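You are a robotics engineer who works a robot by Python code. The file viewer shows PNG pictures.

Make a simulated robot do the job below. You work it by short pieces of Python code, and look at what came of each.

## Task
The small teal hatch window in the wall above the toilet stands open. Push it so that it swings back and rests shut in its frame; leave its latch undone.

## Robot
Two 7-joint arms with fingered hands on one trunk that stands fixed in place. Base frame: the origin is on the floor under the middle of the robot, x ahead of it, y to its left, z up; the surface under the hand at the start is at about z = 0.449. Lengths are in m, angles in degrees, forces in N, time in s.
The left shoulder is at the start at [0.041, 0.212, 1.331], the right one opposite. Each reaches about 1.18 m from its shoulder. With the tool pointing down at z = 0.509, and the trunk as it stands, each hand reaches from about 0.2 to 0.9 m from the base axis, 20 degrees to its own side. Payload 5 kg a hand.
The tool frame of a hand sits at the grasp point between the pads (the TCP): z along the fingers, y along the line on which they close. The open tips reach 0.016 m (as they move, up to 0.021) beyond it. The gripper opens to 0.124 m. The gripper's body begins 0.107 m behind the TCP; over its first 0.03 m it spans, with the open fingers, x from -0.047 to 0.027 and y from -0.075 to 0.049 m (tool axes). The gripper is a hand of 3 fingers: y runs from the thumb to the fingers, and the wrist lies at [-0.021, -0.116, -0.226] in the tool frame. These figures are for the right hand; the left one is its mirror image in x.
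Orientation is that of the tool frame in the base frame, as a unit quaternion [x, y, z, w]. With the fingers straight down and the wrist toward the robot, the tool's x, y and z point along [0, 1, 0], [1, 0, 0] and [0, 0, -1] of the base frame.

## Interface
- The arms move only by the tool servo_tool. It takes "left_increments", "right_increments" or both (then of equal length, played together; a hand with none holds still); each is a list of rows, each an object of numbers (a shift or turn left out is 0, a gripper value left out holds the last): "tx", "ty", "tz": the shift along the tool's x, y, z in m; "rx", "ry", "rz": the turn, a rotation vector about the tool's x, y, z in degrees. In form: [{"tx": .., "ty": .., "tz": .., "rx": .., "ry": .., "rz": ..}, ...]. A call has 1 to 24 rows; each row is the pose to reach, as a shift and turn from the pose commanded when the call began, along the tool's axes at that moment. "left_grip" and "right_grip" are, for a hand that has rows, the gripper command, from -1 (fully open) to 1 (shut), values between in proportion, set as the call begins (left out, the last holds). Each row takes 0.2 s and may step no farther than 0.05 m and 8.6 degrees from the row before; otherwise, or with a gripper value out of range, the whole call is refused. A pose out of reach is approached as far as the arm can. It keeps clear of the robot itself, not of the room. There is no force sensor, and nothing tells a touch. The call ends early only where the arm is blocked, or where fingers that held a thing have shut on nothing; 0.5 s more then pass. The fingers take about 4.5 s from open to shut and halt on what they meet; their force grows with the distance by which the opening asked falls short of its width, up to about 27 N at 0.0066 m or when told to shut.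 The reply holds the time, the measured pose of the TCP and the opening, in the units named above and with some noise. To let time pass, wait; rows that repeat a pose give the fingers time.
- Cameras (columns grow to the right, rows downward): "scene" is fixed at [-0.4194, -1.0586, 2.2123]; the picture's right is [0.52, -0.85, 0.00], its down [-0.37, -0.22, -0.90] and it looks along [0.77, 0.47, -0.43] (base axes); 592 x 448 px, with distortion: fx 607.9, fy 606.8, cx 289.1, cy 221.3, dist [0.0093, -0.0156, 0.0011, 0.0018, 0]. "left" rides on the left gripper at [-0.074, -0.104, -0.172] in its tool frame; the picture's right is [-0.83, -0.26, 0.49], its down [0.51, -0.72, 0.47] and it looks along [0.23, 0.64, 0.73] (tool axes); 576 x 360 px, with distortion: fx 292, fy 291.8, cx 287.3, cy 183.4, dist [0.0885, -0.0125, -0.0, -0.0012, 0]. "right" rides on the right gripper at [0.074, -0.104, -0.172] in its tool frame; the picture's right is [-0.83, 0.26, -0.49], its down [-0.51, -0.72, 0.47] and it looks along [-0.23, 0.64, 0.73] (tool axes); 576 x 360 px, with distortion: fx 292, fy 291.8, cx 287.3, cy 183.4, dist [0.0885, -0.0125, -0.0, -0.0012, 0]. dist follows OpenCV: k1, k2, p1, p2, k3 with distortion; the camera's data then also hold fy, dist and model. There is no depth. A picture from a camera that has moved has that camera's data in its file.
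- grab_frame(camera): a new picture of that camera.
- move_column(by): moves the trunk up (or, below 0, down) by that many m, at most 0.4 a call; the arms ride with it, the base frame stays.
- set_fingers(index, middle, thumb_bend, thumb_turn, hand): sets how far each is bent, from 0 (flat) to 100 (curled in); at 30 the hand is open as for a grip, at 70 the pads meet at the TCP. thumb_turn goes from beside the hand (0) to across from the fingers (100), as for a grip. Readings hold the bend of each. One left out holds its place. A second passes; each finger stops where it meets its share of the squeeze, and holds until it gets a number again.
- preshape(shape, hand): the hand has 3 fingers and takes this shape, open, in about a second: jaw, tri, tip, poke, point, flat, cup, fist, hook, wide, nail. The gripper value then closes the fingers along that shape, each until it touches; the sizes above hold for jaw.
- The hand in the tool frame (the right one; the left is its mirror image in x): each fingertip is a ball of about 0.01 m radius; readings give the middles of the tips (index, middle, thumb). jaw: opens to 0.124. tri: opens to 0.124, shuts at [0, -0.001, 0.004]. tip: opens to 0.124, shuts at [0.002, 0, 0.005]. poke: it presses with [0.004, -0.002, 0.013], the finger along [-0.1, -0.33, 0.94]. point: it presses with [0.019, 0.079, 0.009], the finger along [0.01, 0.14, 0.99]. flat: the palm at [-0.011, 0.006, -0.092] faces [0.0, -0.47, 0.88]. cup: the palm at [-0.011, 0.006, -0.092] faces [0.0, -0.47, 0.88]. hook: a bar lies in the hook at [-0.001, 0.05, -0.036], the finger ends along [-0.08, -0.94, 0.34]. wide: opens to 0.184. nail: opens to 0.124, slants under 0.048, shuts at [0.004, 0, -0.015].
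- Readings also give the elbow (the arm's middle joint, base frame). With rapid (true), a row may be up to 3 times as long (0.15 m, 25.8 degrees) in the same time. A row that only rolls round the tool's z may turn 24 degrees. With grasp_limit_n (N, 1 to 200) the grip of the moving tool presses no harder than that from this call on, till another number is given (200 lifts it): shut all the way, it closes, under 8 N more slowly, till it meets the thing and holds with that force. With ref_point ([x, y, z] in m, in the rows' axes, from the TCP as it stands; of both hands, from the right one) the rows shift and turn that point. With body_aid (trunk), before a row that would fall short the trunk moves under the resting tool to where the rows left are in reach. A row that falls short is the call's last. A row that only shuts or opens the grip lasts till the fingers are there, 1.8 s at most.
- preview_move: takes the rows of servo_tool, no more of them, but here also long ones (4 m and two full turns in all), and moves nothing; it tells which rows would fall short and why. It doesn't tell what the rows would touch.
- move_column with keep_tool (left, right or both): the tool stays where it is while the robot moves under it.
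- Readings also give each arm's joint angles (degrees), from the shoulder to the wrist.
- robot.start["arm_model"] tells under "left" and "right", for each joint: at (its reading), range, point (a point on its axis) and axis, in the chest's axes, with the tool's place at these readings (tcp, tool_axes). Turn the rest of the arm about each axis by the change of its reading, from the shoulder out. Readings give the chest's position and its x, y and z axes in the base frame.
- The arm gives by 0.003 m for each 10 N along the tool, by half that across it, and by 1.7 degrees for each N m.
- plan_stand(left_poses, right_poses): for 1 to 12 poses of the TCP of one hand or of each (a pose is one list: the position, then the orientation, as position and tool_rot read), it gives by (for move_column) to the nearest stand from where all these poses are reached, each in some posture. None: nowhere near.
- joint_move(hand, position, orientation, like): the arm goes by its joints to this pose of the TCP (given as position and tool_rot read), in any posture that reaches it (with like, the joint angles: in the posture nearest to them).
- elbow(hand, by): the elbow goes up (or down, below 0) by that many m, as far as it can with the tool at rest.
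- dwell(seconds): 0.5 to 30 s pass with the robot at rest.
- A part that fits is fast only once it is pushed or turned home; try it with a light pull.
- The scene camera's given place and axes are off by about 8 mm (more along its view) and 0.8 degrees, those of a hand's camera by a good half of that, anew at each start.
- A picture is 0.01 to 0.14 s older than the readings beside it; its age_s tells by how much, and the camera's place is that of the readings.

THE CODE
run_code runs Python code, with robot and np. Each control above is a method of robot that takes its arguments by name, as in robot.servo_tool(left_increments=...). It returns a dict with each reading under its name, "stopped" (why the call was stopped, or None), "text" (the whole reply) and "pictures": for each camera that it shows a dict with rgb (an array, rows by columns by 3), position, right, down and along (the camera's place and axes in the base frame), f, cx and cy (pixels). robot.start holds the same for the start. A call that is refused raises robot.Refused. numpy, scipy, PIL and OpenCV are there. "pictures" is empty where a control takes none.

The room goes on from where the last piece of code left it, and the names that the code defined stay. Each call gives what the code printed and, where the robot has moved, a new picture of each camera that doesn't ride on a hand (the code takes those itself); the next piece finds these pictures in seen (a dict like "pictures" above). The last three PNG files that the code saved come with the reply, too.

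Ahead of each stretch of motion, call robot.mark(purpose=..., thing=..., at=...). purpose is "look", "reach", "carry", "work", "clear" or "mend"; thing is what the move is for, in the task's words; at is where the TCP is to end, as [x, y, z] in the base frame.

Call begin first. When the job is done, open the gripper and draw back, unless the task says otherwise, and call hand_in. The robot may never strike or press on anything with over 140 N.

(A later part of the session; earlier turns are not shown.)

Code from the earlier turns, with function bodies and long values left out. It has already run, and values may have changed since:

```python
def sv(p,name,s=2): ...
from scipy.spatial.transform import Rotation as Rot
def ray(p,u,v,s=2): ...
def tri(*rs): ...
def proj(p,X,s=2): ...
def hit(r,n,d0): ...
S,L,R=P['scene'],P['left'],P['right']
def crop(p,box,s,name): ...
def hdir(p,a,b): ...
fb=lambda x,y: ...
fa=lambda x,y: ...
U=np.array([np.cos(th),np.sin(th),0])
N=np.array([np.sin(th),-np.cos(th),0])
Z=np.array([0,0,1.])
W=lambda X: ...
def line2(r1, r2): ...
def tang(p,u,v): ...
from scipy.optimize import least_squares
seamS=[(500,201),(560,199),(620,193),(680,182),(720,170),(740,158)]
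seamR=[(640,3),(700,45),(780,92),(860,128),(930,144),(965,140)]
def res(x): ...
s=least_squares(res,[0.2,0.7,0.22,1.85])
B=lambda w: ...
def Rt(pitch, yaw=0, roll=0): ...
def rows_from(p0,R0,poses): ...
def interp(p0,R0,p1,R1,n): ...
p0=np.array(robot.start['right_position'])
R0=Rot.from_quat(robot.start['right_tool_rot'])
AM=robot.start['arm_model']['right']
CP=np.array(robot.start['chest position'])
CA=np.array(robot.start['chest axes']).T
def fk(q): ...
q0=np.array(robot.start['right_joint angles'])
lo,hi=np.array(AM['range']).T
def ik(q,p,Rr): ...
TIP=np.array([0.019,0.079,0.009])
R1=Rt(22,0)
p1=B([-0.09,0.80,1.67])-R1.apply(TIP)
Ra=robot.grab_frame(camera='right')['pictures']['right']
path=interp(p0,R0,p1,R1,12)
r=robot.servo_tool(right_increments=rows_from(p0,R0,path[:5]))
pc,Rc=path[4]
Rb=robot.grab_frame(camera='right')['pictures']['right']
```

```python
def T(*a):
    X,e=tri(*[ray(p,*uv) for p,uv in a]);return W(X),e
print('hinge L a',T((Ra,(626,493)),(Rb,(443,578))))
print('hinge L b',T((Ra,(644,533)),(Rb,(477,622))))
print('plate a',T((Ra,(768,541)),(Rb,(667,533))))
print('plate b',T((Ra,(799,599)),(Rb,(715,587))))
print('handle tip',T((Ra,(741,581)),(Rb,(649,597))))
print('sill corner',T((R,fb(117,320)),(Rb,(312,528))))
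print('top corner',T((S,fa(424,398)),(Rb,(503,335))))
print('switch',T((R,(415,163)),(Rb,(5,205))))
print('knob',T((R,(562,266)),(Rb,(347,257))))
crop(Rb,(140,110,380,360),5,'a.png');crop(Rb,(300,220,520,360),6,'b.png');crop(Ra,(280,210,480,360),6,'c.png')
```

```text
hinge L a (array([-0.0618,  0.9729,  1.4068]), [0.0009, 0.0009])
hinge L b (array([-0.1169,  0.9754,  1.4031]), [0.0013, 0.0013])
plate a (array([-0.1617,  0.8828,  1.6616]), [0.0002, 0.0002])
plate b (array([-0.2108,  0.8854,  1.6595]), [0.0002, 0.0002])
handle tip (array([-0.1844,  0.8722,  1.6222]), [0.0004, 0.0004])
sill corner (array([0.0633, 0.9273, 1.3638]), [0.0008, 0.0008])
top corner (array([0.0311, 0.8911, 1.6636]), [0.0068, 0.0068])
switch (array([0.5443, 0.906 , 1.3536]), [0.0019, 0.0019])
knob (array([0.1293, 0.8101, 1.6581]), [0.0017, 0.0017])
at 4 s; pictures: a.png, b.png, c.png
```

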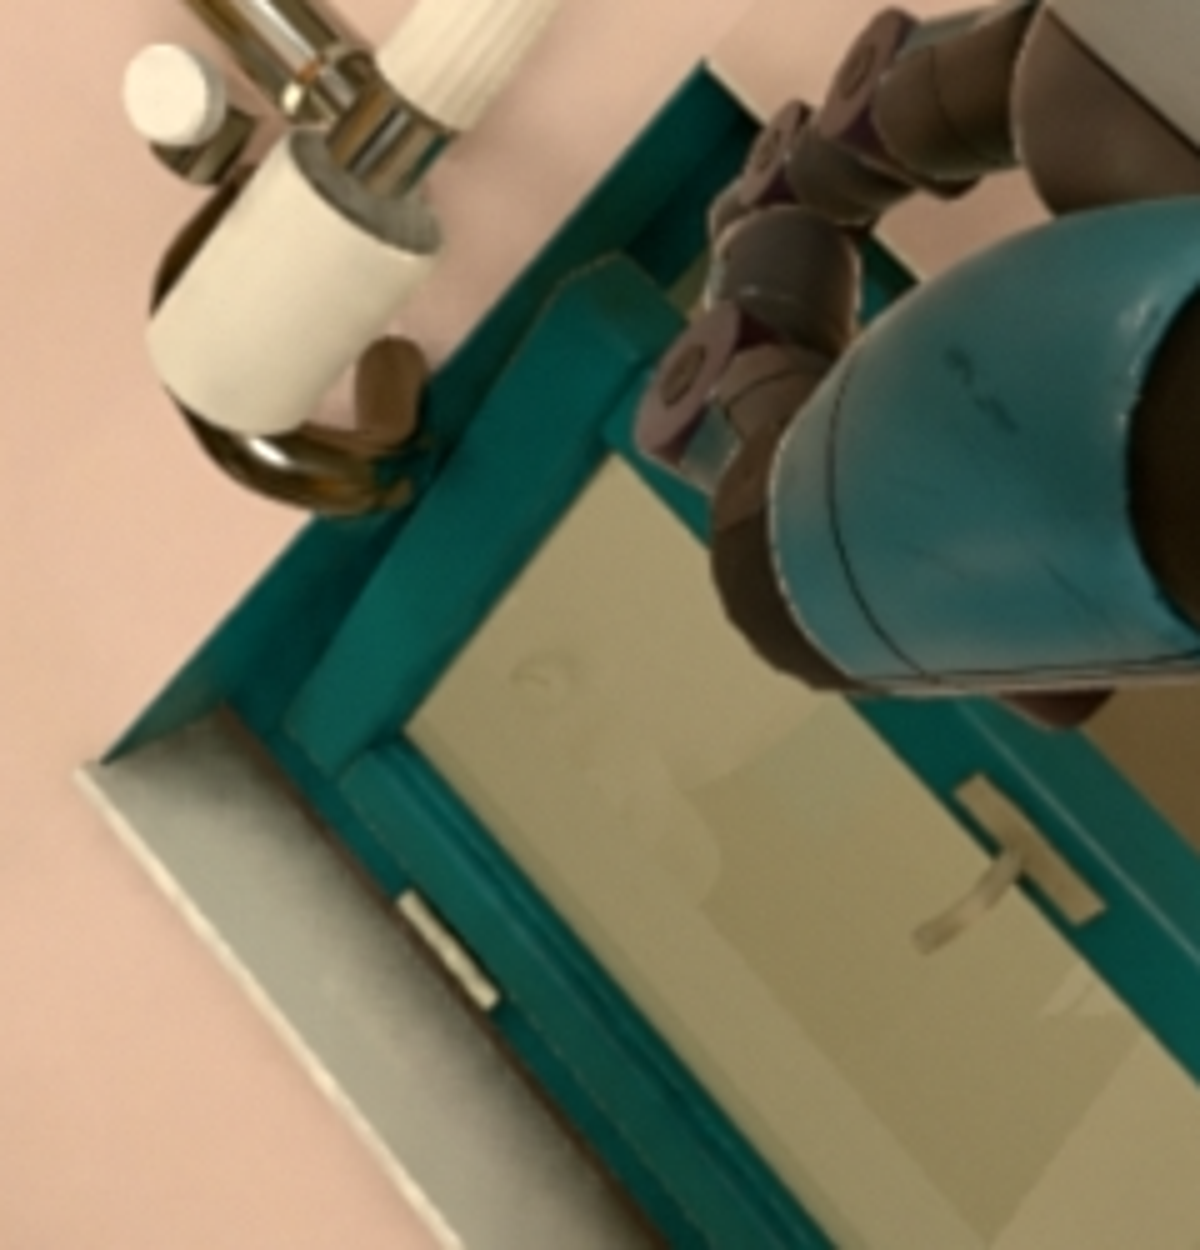

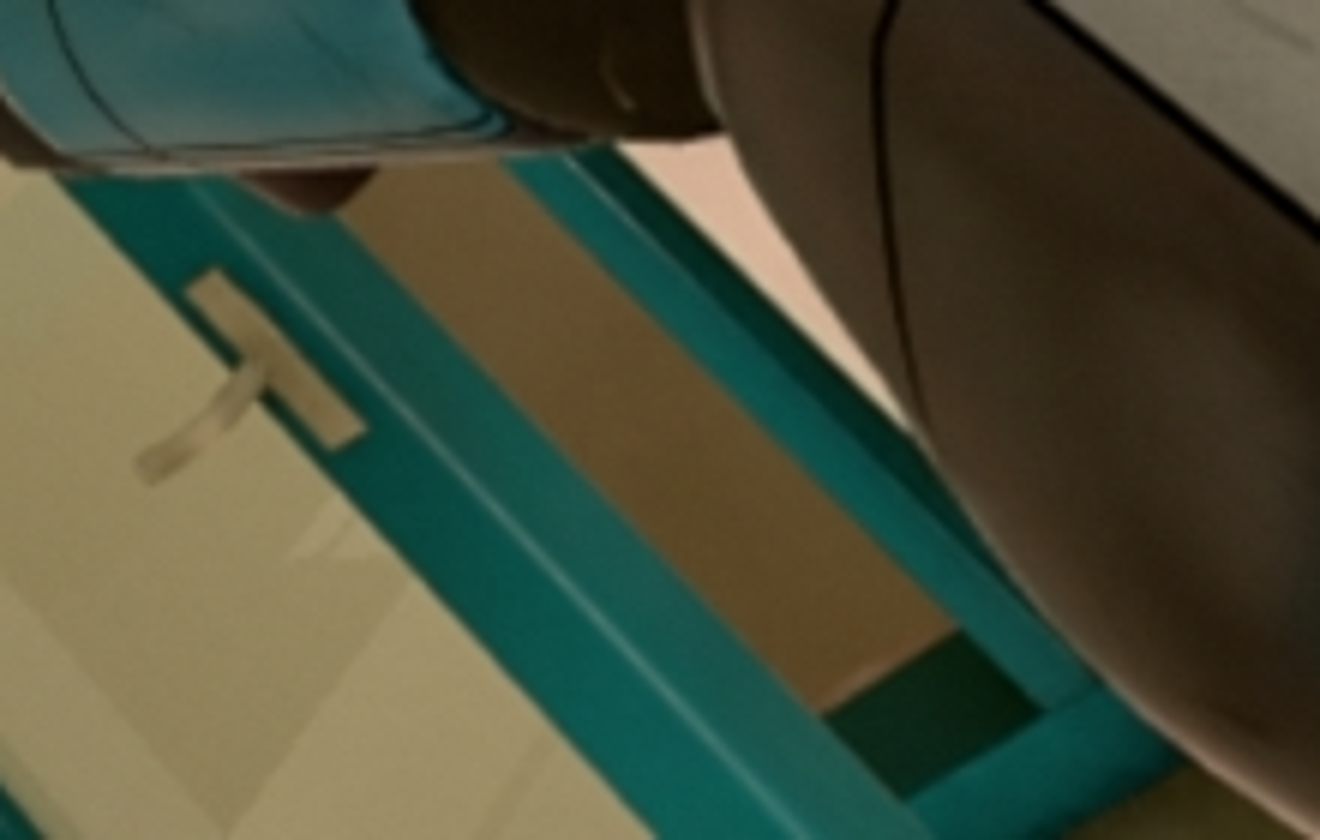

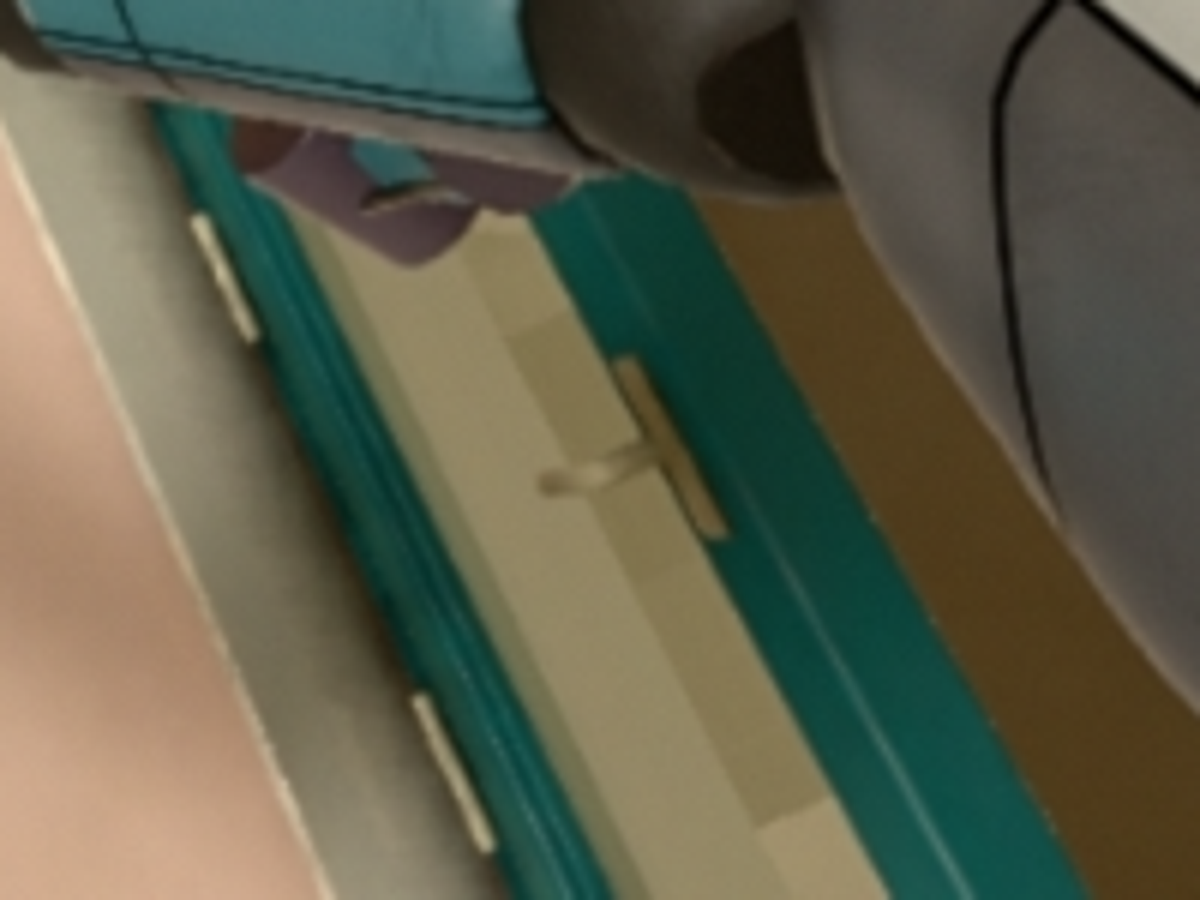

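```python
def cf(x0,y0,s): return lambda x,y:((x0+(x+.5)/s)*2-.5,(y0+(y+.5)/s)*2-.5)
A_=cf(140,110,5);B_=cf(300,220,6);C_=cf(280,210,6)
print('rail lower (glass)',line2(ray(Ra,*C_(800,745)),ray(Rb,*B_(520,685))))
print('rail top inner',line2(ray(Ra,*C_(870,720)),ray(Rb,*B_(600,620))))
print('rail top outer',line2(ray(Ra,*C_(935,622)),ray(Rb,*B_(700,585))))
print('plate top',line2(ray(Ra,*C_(730,535)),ray(Rb,*B_(367,428))))
print('plate bot',line2(ray(Ra,*C_(708,541)),ray(Rb,*B_(331,452))))
print('hinge',line2(ray(Ra,*C_(226,278)),ray(Rb,*A_(448,950))))
print('hinge R',W(hit(ray(Ra,*C_(420,698)),N,0.974)),W(hit(ray(Ra,*C_(488,850)),N,0.974)))
print('reveal top',line2(ray(S,*fa(850,410)),ray(Rb,*B_(760,285))))
print('reveal corners',W(hit(ray(Rb,*A_(704,60)),N,0.935)),W(hit(ray(Rb,*A_(103,762)),N,0.935)))
print('sill back',W(hit(ray(Rb,*A_(225,705)),Z,1.364)))
for n in (0.975,1.0):
    print(n,[W(hit(ray(Rb,*B_(*uv)),N,n)) for uv in [(600,185),(600,260),(1100,690),(1170,750)]])
print(robot.grab_frame(camera='right')['text'])
```

```text
rail lower (glass) (array([-0.2638,  0.8856,  1.6505]), array([-0.2737,  0.8856,  1.6505]))
rail top inner (array([-0.2594,  0.8845,  1.6763]), array([-0.2718,  0.8845,  1.6763]))
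rail top outer (array([-0.2466,  0.9081,  1.6914]), array([-0.2876,  0.9081,  1.6914]))
plate top (array([-0.2098,  0.8803,  1.6681]), array([-0.2097,  0.8803,  1.6681]))
plate bot (array([-0.2117,  0.8873,  1.6541]), array([-0.2108,  0.8873,  1.6541]))
hinge (array([-0.0875,  0.9793,  1.3995]), array([-0.0895,  0.9793,  1.3995]))
hinge R [-0.2636  0.974   1.4074] [-0.3195  0.974   1.4067]
reveal top (array([-0.1791,  0.9374,  1.7458]), array([-0.2541,  0.9374,  1.7458]))
reveal corners [0.0602 0.935  1.7465] [0.0606 0.935  1.3674]
sill back [0.0608 1.0104 1.364 ]
0.975 [array([-0.2234,  0.975 ,  1.7272]), array([-0.2382,  0.975 ,  1.7125]), array([-0.3843,  0.975 ,  1.7257]), array([-0.4025,  0.975 ,  1.7274])]
1.0 [array([-0.2295,  1.    ,  1.7217]), array([-0.245 ,  1.    ,  1.7063]), array([-0.3984,  1.    ,  1.7202]), array([-0.4175,  1.    ,  1.7219])]
taken
at 4 s; pictures: none, as the robot has not moved
```

```python
BALL=np.array([0.019,0.0762,0.0003])
p1=B([-0.09,0.82,1.652])-R1.apply(BALL)
robot.mark(purpose='reach',thing='teal hatch window',at=[float(x) for x in p1])
path=interp(pc,Rc,p1,R1,7)
for p,Rr in path: print(W(p+Rr.apply(BALL)))
r=robot.servo_tool(right_increments=rows_from(pc,Rc,path))
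pc,Rc=path[-1]
def rep(r):
    p=np.array(r['right_position']);Rr=Rot.from_quat(r['right_tool_rot'])
    print(r['stopped'],'t',r['t'],'err',W(p-pc),(Rc.inv()*Rr).as_rotvec(degrees=True),'ball',W(p+Rr.apply(r['right_fingertips'][0])),r['right_bend'],r['right_fingertips'][0],'elbow',W(np.array(r['right_elbow'])),r['right_joint angles'],r['chest position'])
rep(r)
Rd=robot.grab_frame(camera='right')['pictures']['right'];sv(Rd,'b.png')
```

```text
[-0.0552  0.7316  1.7602]
[-0.0609  0.7483  1.7433]
[-0.0667  0.7641  1.726 ]
[-0.0726  0.7792  1.7084]
[-0.0785  0.7935  1.6902]
[-0.0843  0.8071  1.6714]
[-0.09   0.82   1.652]
None t 5.8 err [ 0.0007 -0.0032  0.0014] [0.0921 0.2774 0.0961] ball [-0.0894  0.8168  1.6535] [28.0, 100.0, 100.0, 87.0] [0.019, 0.0762, 0.0003] elbow [-0.3472  0.5723  1.178 ] [45.0, 64.0, 30.4, 134.2, 10.7, -86.0, 30.8] [0.0201, 0.0005, 1.337]
at 6 s; pictures: scene, b.png
```

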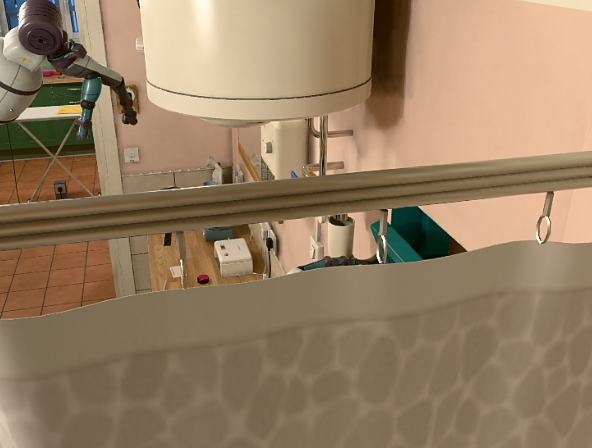

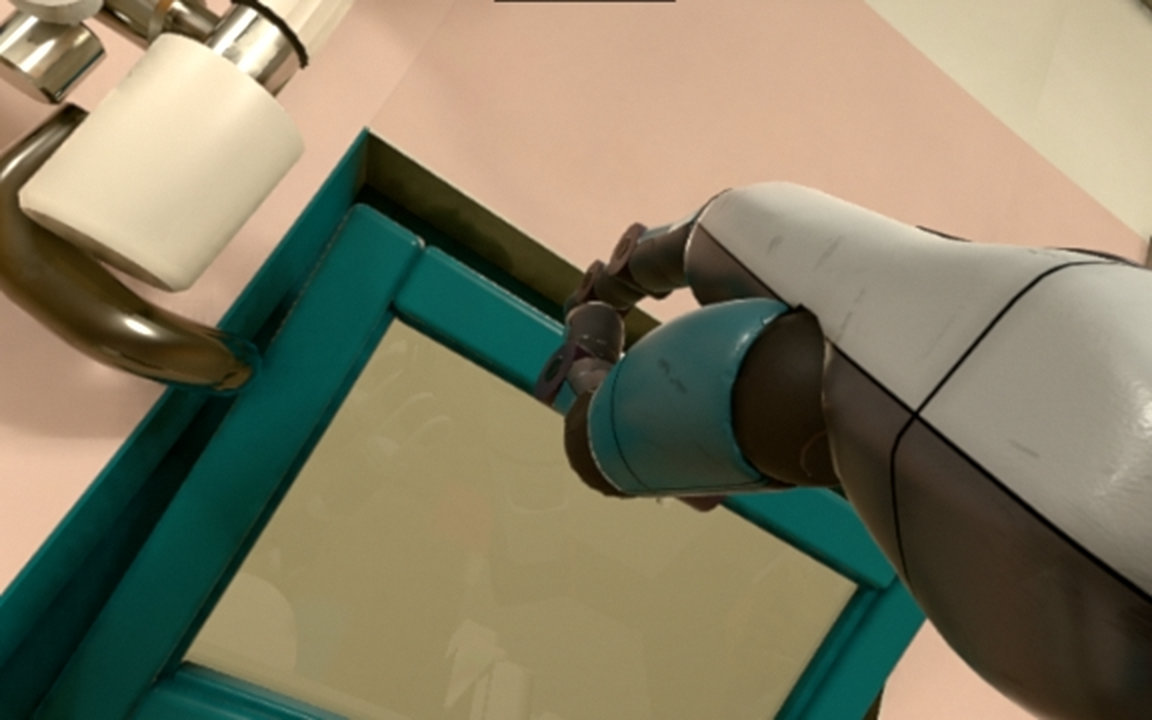

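```python
Rd=robot.grab_frame(camera='right')['pictures']['right']
print('glass TL',T((Rb,A_(615,452)),(Rd,(395,317))))
print('glass BL',T((Rb,A_(405,729)),(Rd,(184,659))))
print('reveal TL',T((Rb,A_(704,60)),(Rd,(366,127))))
print('stile/top joint',T((Rb,A_(642,357)),(Rd,(423,244))))
print('stile corner',T((Rb,A_(570,275)),(Rd,(358,204))))
print('rail top inner',line2(ray(Rb,*B_(600,620)),ray(Rd,500,286)),line2(ray(Ra,*C_(870,720)),ray(Rd,500,286)))
print('glass top',line2(ray(Rb,*B_(520,685)),ray(Rd,480,366)))
print('dir glass top',hdir(Rd,(395,317),(858,585)),'dir rail top',hdir(Rd,(430,246),(830,490)))
print('pipe end',T((Rb,(440,415)),(Rd,(245,368))))
print('cup bottom',T((Rb,(368,368)),(Rd,(100,245))))
print(proj(Rd,pc+Rc.apply(BALL)),W(Rd['position']))
crop(Rd,(140,40,340,220),6,'a.png');crop(Rd,(0,240,200,360),6,'b.png')
```

```text
glass TL (array([-0.0113,  0.919 ,  1.6335]), [0.0005, 0.0005])
glass BL (array([-0.0102,  1.0107,  1.4277]), [0.0027, 0.0027])
reveal TL (array([0.0671, 0.9588, 1.7418]), [0.0014, 0.0014])
stile/top joint (array([-0.0027,  0.8993,  1.6716]), [0.0024, 0.0024])
stile corner (array([0.0342, 0.9017, 1.6723]), [0.002, 0.002])
rail top inner (array([-0.2762,  0.895 ,  1.6722]), array([-0.0508,  0.895 ,  1.6722])) (array([-0.2618,  0.8913,  1.6707]), array([-0.0506,  0.8913,  1.6707]))
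glass top (array([-0.2889,  0.922 ,  1.6341]), array([-0.0654,  0.922 ,  1.6341]))
dir glass top 44.60527627616274 dir rail top 44.051128064728005
pipe end (array([0.0314, 0.9029, 1.5725]), [0.0011, 0.0011])
cup bottom (array([0.0837, 0.8513, 1.5849]), [0.0017, 0.0017])
[[595.9983 320.7288]] [-0.0335  0.5902  1.5493]
at 6 s; pictures: a.png, b.png
```

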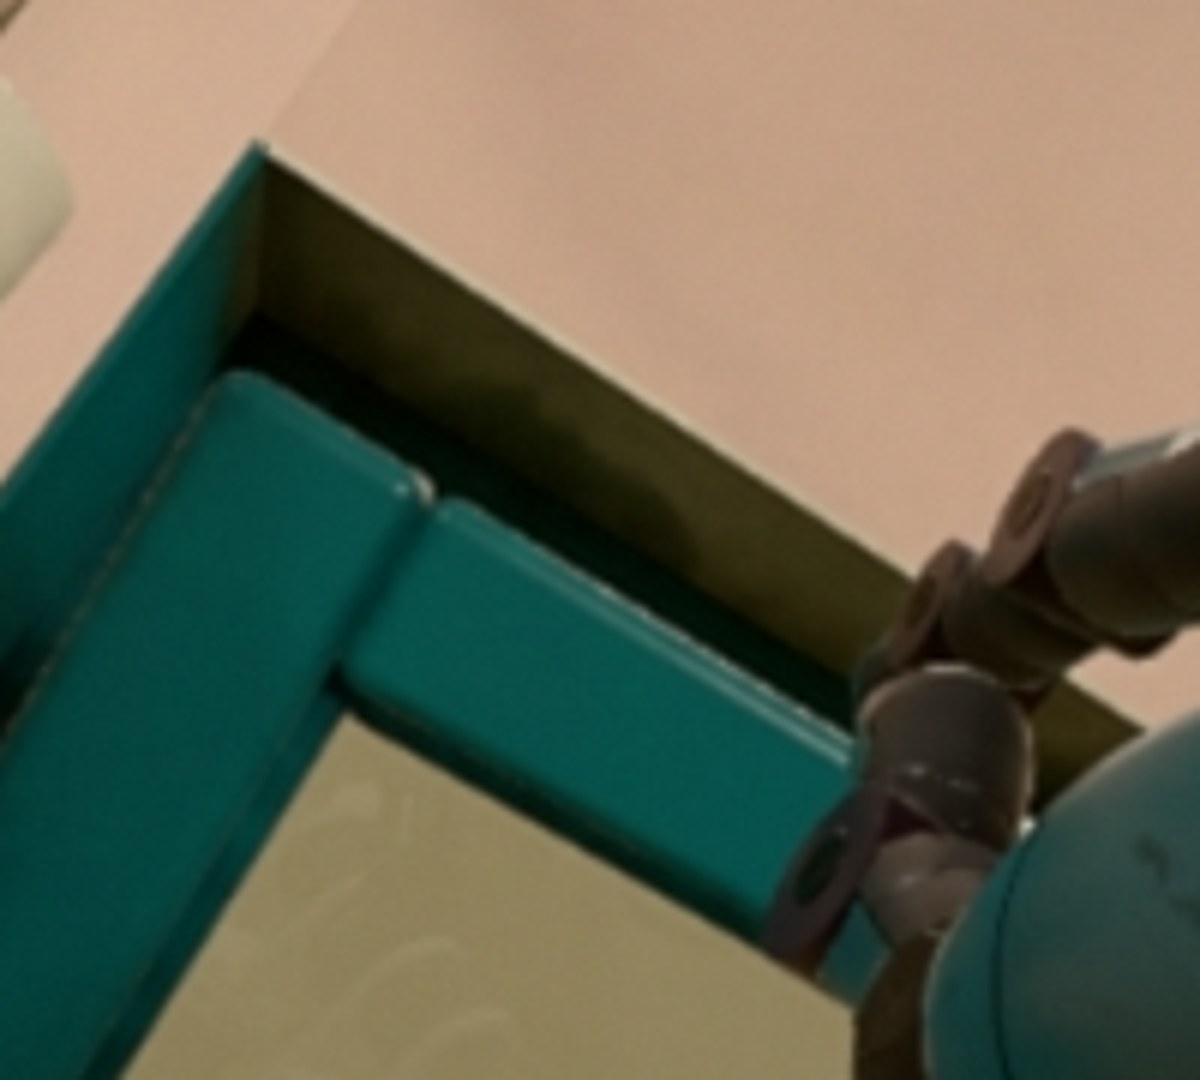

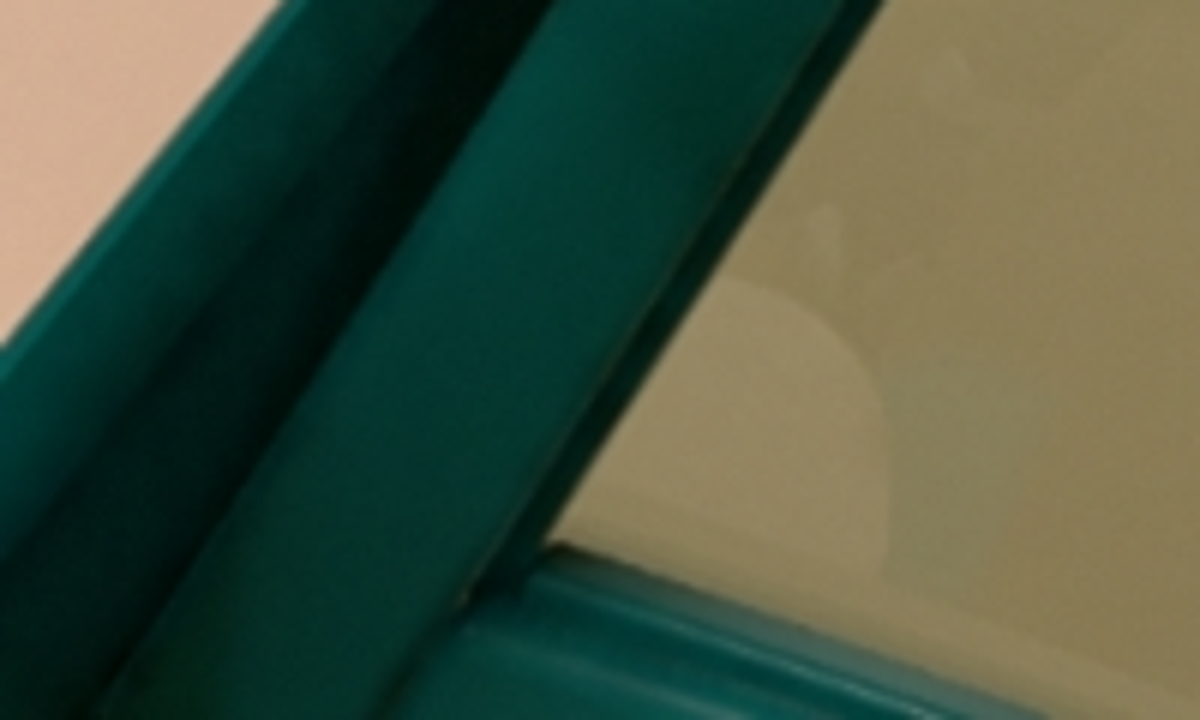

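```python
D_=cf(140,40,6);E_=cf(0,240,6)
views={'R':R,'Ra':Ra,'Rb':Rb,'Rd':Rd,'L':L,'S':S}
pts={
'hLa':{'Ra':C_(199,216),'Rb':A_(405,897)},
'hLb':{'Ra':C_(252,340),'Rb':A_(492,1004)},
'plTa':{'Ra':C_(634,355),'Rb':B_(216,268)},
'plTb':{'Ra':C_(730,535),'Rb':B_(367,428)},
'plBa':{'Ra':C_(612,362),'Rb':B_(185,292)},
'plBb':{'Ra':C_(708,541),'Rb':B_(331,452)},
'htip':{'Ra':C_(540,487),'Rb':B_(141,476)},
'sill':{'R':fb(130,317),'Rb':A_(103,762)},
'sillback':{'R':fb(228,293),'Rb':A_(225,705)},
'knob':{'R':(562,266),'Rb':A_(166,95)},
'gTL':{'Rb':A_(615,452),'Rd':D_(347,712)},
'gBL':{'Rb':A_(405,729),'Rd':E_(548,540)},
'rTL':{'Rb':A_(704,60),'Rd':D_(257,140)},
'joint':{'Rb':A_(642,357),'Rd':D_(432,508)},
'jointlow':{'Rb':A_(600,432),'Rd':D_(338,665)},
'switch':{'R':(415,163),'Rb':(5,205),'L':(768,217),'S':(628,503)},
'blue1':{'R':(476,68),'Rb':(146,9),'L':(880,35)},
'blue2':{'R':(500,120),'Rb':(209,79),'L':(992,12)},
'red':{'L':(521,415),'R':(111,43),'S':(405,556)},
'plug':{'L':(556,293),'R':(280,30),'S':(538,486)},
'cback':{'L':(783,355),'R':(343,284)},
'cfront':{'L':(712,590),'R':(26,300)},
'valve':{'L':(866,421),'R':(325,372)},
}
# lines along the wall through a named point
hl=[('gTL','Rd',(858,585)),('joint','Rb',B_(600,620)),('joint','Rb',B_(800,835)),('joint','Ra',C_(870,720)),('joint','Ra',C_(600,235)),('rTL','Rb',B_(760,280)),('rTL','S',fa(850,408)),('hLa','Ra',C_(488,850)),('rTL','Rd',D_(1140,725))]
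vl=[('rTL','Rd',E_(0,345)),('rTL','Rb',A_(103,762)),('rTL','S',fa(549,340))]
def adj(p,e):
    M=np.stack([p['right'],p['down'],p['along']],1);M2=M@Rot.from_rotvec(e[3:]).as_matrix()
    q=dict(p);q['position']=p['position']+M@e[:3];q['right'],q['down'],q['along']=M2.T;return q
def solve():
    names=list(pts)
    X0=np.array([tri(*[ray(views[v],*uv) for v,uv in pts[n].items()])[0] for n in names])
    def f(x):
        E={'R':x[0:6],'L':x[6:12],'S':x[12:18]};a=np.radians(45)+x[18];Ud=np.array([np.cos(a),np.sin(a),0])
        V={k:adj(p,E[k[0]]) for k,p in views.items()};X=dict(zip(names,x[19:].reshape(-1,3)));r=[]
        for n in names:
            for v,uv in pts[n].items(): r+=list((proj(V[v],X[n])[0]-uv)/(2 if 'L' in pts[n] else 1.0))
        for ll,dd in ((hl,Ud),(vl,Z)):
            for n,v,uv in ll:
                o,d=ray(V[v],*uv);m=np.cross(X[n]-o,dd);r.append(m@d/np.linalg.norm(m)*V[v]['f']*2/1.5)
        for k,sc in (('R',.6),('L',.6),('S',1)): r+=list(E[k][:3]/(0.006*sc))+list(E[k][3:]/np.radians(0.6*sc))
        return np.array(r)
    s=least_squares(f,np.r_[np.zeros(19),X0.ravel()],loss='soft_l1',x_scale=0.01)
    C=np.linalg.inv(s.jac.T@s.jac)
    print('cam',s.x[:3],np.degrees(s.x[3:6]),'yaw',np.degrees(s.x[18]),'rms',np.sqrt(np.mean(s.fun**2)))
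    for i,(n,X) in enumerate(zip(names,s.x[19:].reshape(-1,3))):
        c=C[19+3*i:22+3*i,19+3*i:22+3*i];print(n,W(X),round(float(np.sqrt(N@c@N)),4))
    return s
sol=solve();ER=sol.x[:6]
```

```text
cam [-0.0014  0.0008 -0.0073] [-0.2058  0.6333  0.0861] yaw -0.12169976351378563 rms 0.678082813218848
hLa [-0.0657  1.0046  1.3774] 0.0091
hLb [-0.1248  0.9991  1.3816] 0.009
plTa [-0.1692  0.8926  1.6625] 0.0041
plTb [-0.2202  0.8915  1.6634] 0.0038
plBa [-0.1696  0.8978  1.6496] 0.0042
plBb [-0.2221  0.9001  1.6482] 0.0041
htip [-0.1943  0.8858  1.6118] 0.0044
sill [0.0614 0.9526 1.3495] 0.009
sillback [0.0592 1.0262 1.3509] 0.0102
knob [0.1318 0.8192 1.653 ] 0.0039
gTL [-0.0131  0.9225  1.6333] 0.003
gBL [-0.0127  1.0231  1.4191] 0.0048
rTL [0.0657 0.961  1.7435] 0.0022
joint [-0.0071  0.9006  1.6694] 0.0022
jointlow [-0.0077  0.9131  1.6378] 0.0023
switch [0.5702 0.9325 1.3292] 0.0079
blue1 [0.3565 0.809  1.677 ] 0.0045
blue2 [0.2895 0.8112 1.6746] 0.0046
red [1.2586 0.6425 0.8881] 0.0091
plug [1.1615 0.9169 1.0731] 0.0117
cback [0.6686 0.9498 0.831 ] 0.0168
cfront [0.637  0.4273 0.8738] 0.0061
valve [0.4983 0.8788 0.7253] 0.0132
at 6 s; pictures: none, as the robot has not moved
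```

```python
H=np.array([1.01,1.38]);rad=0.293
def ballat(deg):
    a=np.radians(deg);f=H+rad*np.array([-np.sin(a),np.cos(a)])-0.01*np.array([np.cos(a),np.sin(a)]);return [-0.09,f[0],f[1]]
ws=[[-0.09,0.845,1.649],[-0.09,0.868,1.647],[-0.09,0.885,1.647]]+[ballat(d) for d in np.linspace(20.5,5,7)]
path=[(B(w)-R1.apply(BALL),R1) for w in ws]
print(np.array(ws))
robot.mark(purpose='work',thing='teal hatch window',at=[float(x) for x in path[-1][0]])
r=robot.servo_tool(right_increments=rows_from(pc,Rc,path));pc,Rc=path[-1];rep(r)
Re=robot.grab_frame(camera='right')['pictures']['right'];sv(Re,'b.png')
Se=robot.grab_frame(camera='scene')['pictures']['scene'];crop(Se,(300,160,500,300),6,'a.png')
```

```text
[[-0.09    0.845   1.649 ]
 [-0.09    0.868   1.647 ]
 [-0.09    0.885   1.647 ]
 [-0.09    0.898   1.6509]
 [-0.09    0.9103  1.6557]
 [-0.09    0.9229  1.6599]
 [-0.09    0.9356  1.6636]
 [-0.09    0.9484  1.6666]
 [-0.09    0.9614  1.6691]
 [-0.09    0.9745  1.671 ]]
None t 8.3 err [-0.0005 -0.0015 -0.0002] [-0.4633  0.1406 -0.2824] ball [-0.0902  0.9718  1.6749] [27.0, 100.0, 100.0, 87.0] [0.0189, 0.0796, -0.0017] elbow [-0.3449  0.5837  1.204 ] [51.0, 67.0, 18.9, 112.9, 7.7, -67.0, 33.6] [0.0203, 0.0005, 1.3373]
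at 8 s; pictures: scene, b.png, a.png
```

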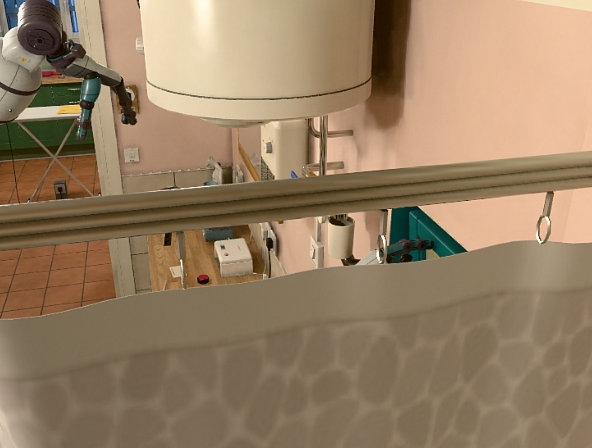

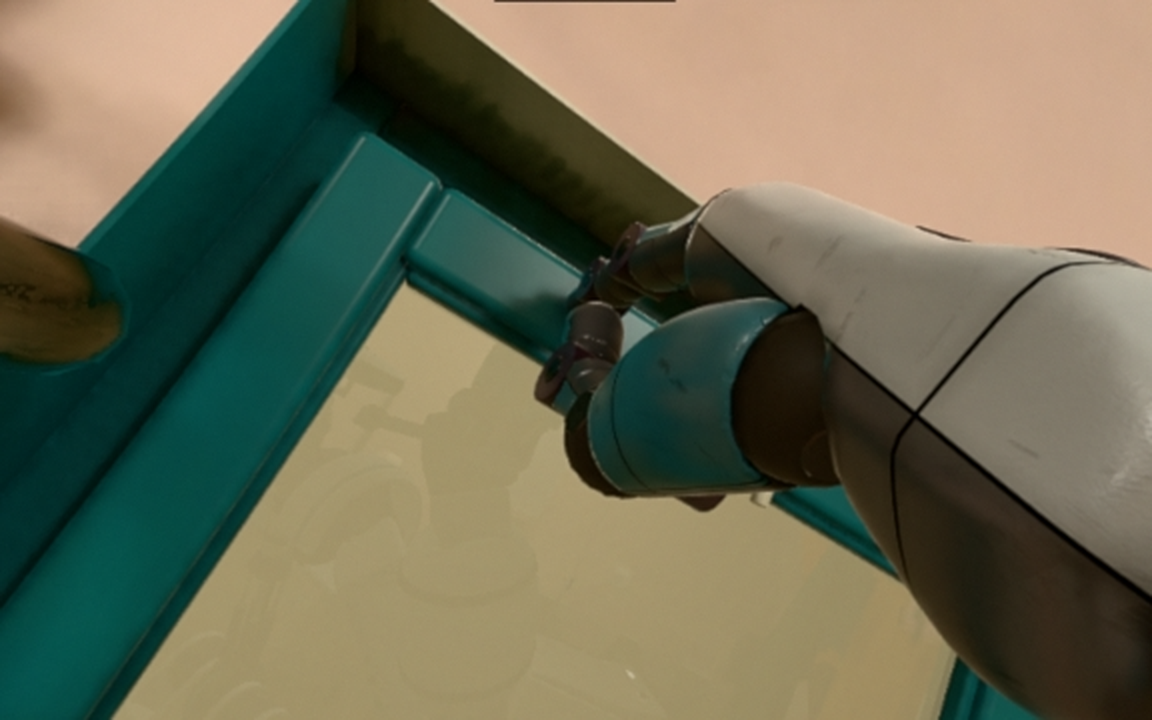

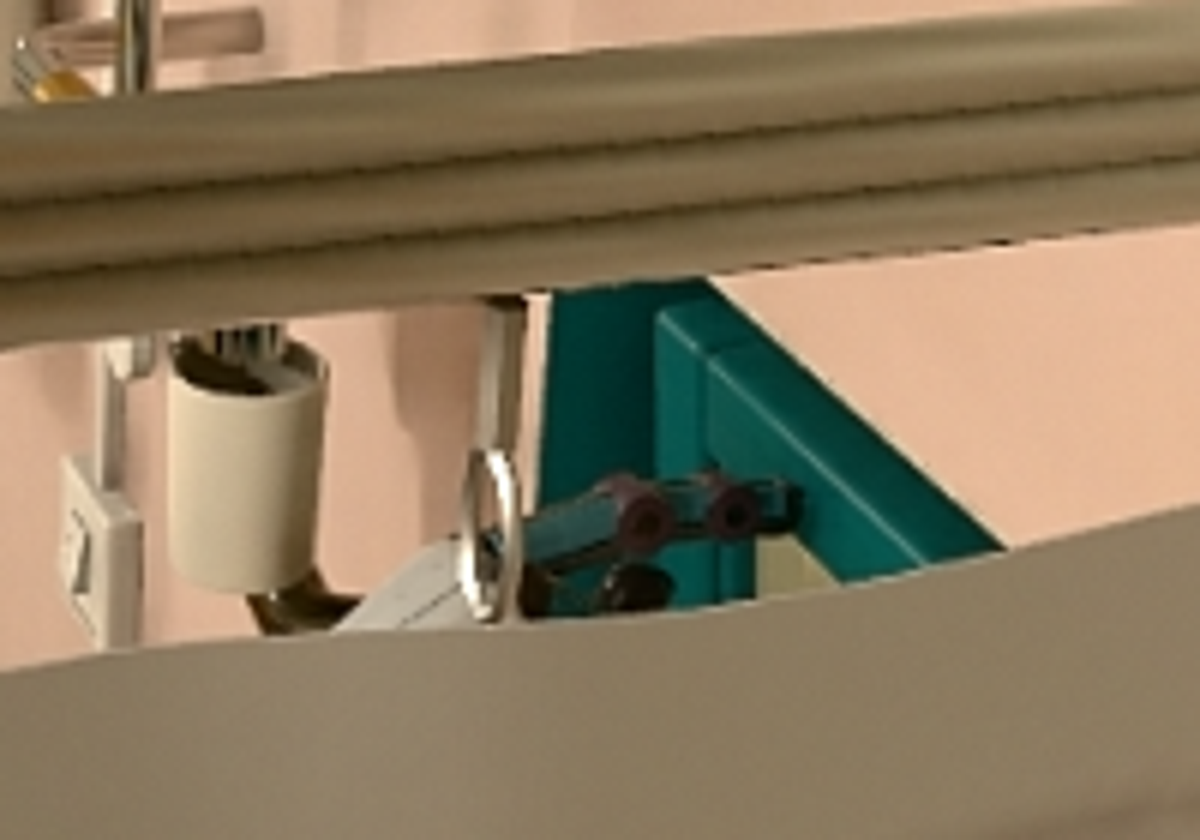

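```python
def line_on(p,a,b,u):
    p=adj(p,ER);A=W(hit(ray(p,*a),U,u));Bb=W(hit(ray(p,*b),U,u));return A,Bb,np.degrees(np.arctan2(Bb[1]-A[1],A[2]-Bb[2]))
print('d glass',line_on(Rd,D_(347,712),E_(548,540),-0.013))
print('e glass',line_on(Re,(406,284),(111,718),-0.013))
print('e outer',line_on(Re,(364,135),(0,610),0.034))
print('e reveal',line_on(Re,(298,2),(78,247),0.066))
print('e frame',line_on(Re,(335,100),(0,497),0.062))
print('joint',W(hit(ray(adj(Re,ER),443,192),U,-0.0071)),W(hit(ray(adj(Re,ER),406,260),U,-0.0077)))
print('frame corner',T((adj(Rd,ER),D_(255,312)),(adj(Re,ER),(356,68))))
def cropg(p,box,s,name,g=0.6):
    a=(255*(p['rgb']/255.)**g).astype(np.uint8);crop({'rgb':a},box,s,name)
cropg(Re,(0,0,330,360),4,'a.png')
```

```text
d glass (array([-0.013 ,  0.9169,  1.632 ]), array([-0.013 ,  1.0206,  1.4197]), np.float64(26.033477544207607))
e glass (array([-0.013 ,  1.0022,  1.6474]), array([-0.013 ,  0.9985,  1.4692]), np.float64(-1.1855927285293772))
e outer (array([0.034 , 0.9965, 1.6946]), array([0.034 , 1.0077, 1.4838]), np.float64(3.0533567641960584))
e reveal (array([0.066 , 0.9579, 1.7044]), array([0.066 , 0.9584, 1.59  ]), np.float64(0.23552702599664213))
e frame (array([0.062 , 1.0316, 1.7199]), array([0.062 , 1.0289, 1.5091]), np.float64(-0.737040707413597))
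joint [-0.0071  0.98    1.6843] [-0.0077  1.0001  1.6564]
frame corner (array([0.0604, 1.0232, 1.7364]), [0.0001, 0.0001])
at 8 s; pictures: a.png
```

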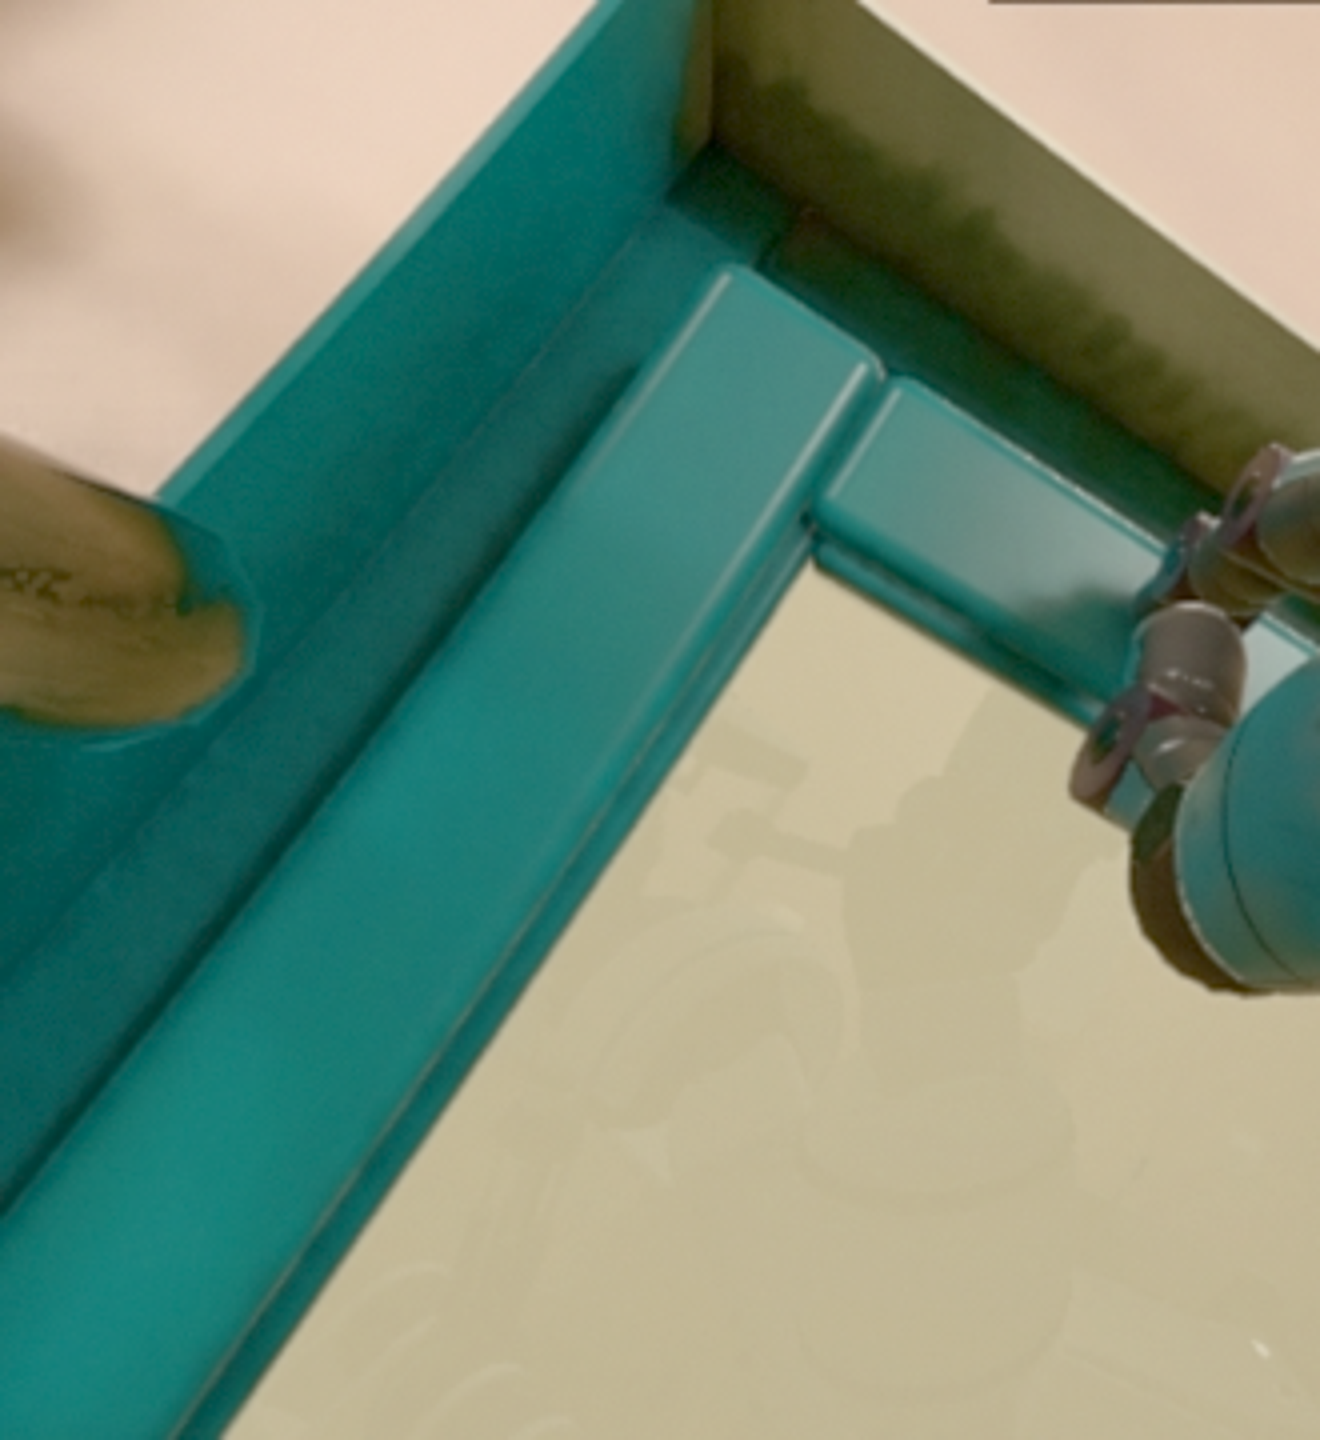

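```python
def avg(cam,n=8):
    ps=[robot.grab_frame(camera=cam)['pictures'][cam] for _ in range(n)]
    p=dict(ps[-1]);p['rgb']=np.mean([q['rgb'] for q in ps],0).round().astype(np.uint8);return p
Se=avg('scene');ES=sol.x[12:18]
def sl(a,b,u):
    p=adj(S,ES);A=W(hit(ray(p,*a),U,u));Bb=W(hit(ray(p,*b),U,u));return A,Bb,np.degrees(np.arctan2(Bb[1]-A[1],A[2]-Bb[2]))
F_=cf(300,160,6)
print(sl(F_(551,300),F_(538,510),0.066));print(sl(F_(657,320),F_(655,475),0.034));print(sl(F_(705,360),F_(706,465),-0.007))
cropg(Se,(380,195,480,275),12,'a.png')
```

```text
(array([0.066 , 0.9596, 1.6858]), array([0.066 , 0.9609, 1.6007]), np.float64(0.8656652766383662))
(array([0.034 , 0.986 , 1.6889]), array([0.034 , 0.9907, 1.6271]), np.float64(4.377187984764663))
(array([-0.007 ,  0.9851,  1.6917]), array([-0.007 ,  0.9894,  1.651 ]), np.float64(5.96565260717591))
at 8 s; pictures: a.png
```

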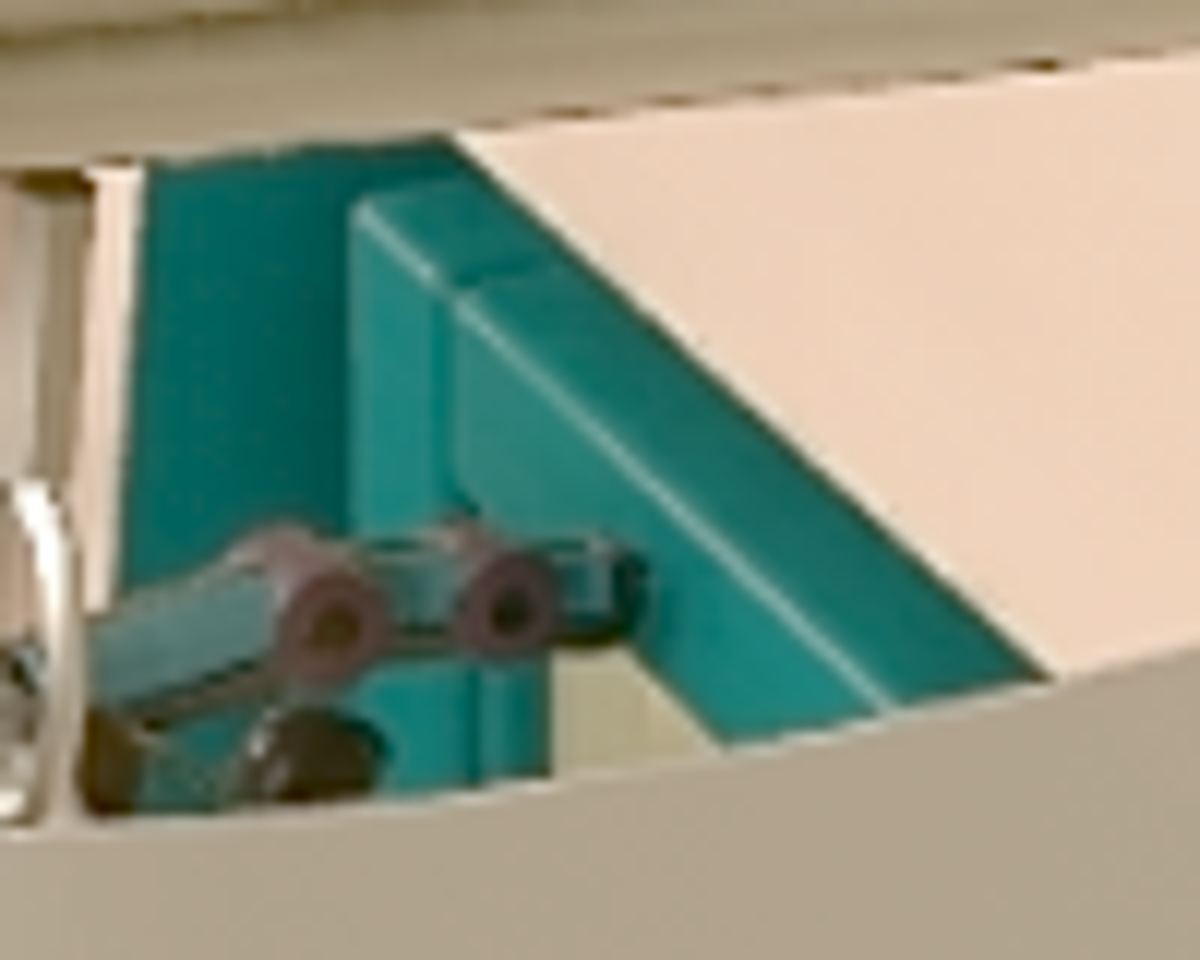

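```python
ws=[[-0.09,0.983,1.6718],[-0.09,0.991,1.6724],[-0.09,0.997,1.6726],[-0.09,1.002,1.6727]]
path=[(B(w)-R1.apply(BALL),R1) for w in ws]
robot.mark(purpose='work',thing='teal hatch window',at=[float(x) for x in path[-1][0]])
r=robot.servo_tool(right_increments=rows_from(pc,Rc,path));pc,Rc=path[-1];rep(r)
Rf=avg('right');cropg(Rf,(0,0,576,360),2,'b.png')
Sf=avg('scene');cropg(Sf,(380,195,480,275),12,'a.png')
```

```text
None t 9.6 err [ 0.0008 -0.001   0.0003] [-0.5127  0.0222 -0.107 ] ball [-0.0879  0.9999  1.677 ] [27.0, 100.0, 100.0, 87.0] [0.0201, 0.0795, -0.0014] elbow [-0.3446  0.5857  1.2138] [53.3, 67.9, 15.4, 108.7, 7.2, -63.7, 34.8] [0.0203, 0.0006, 1.3374]
at 10 s; pictures: scene, b.png, a.png
```

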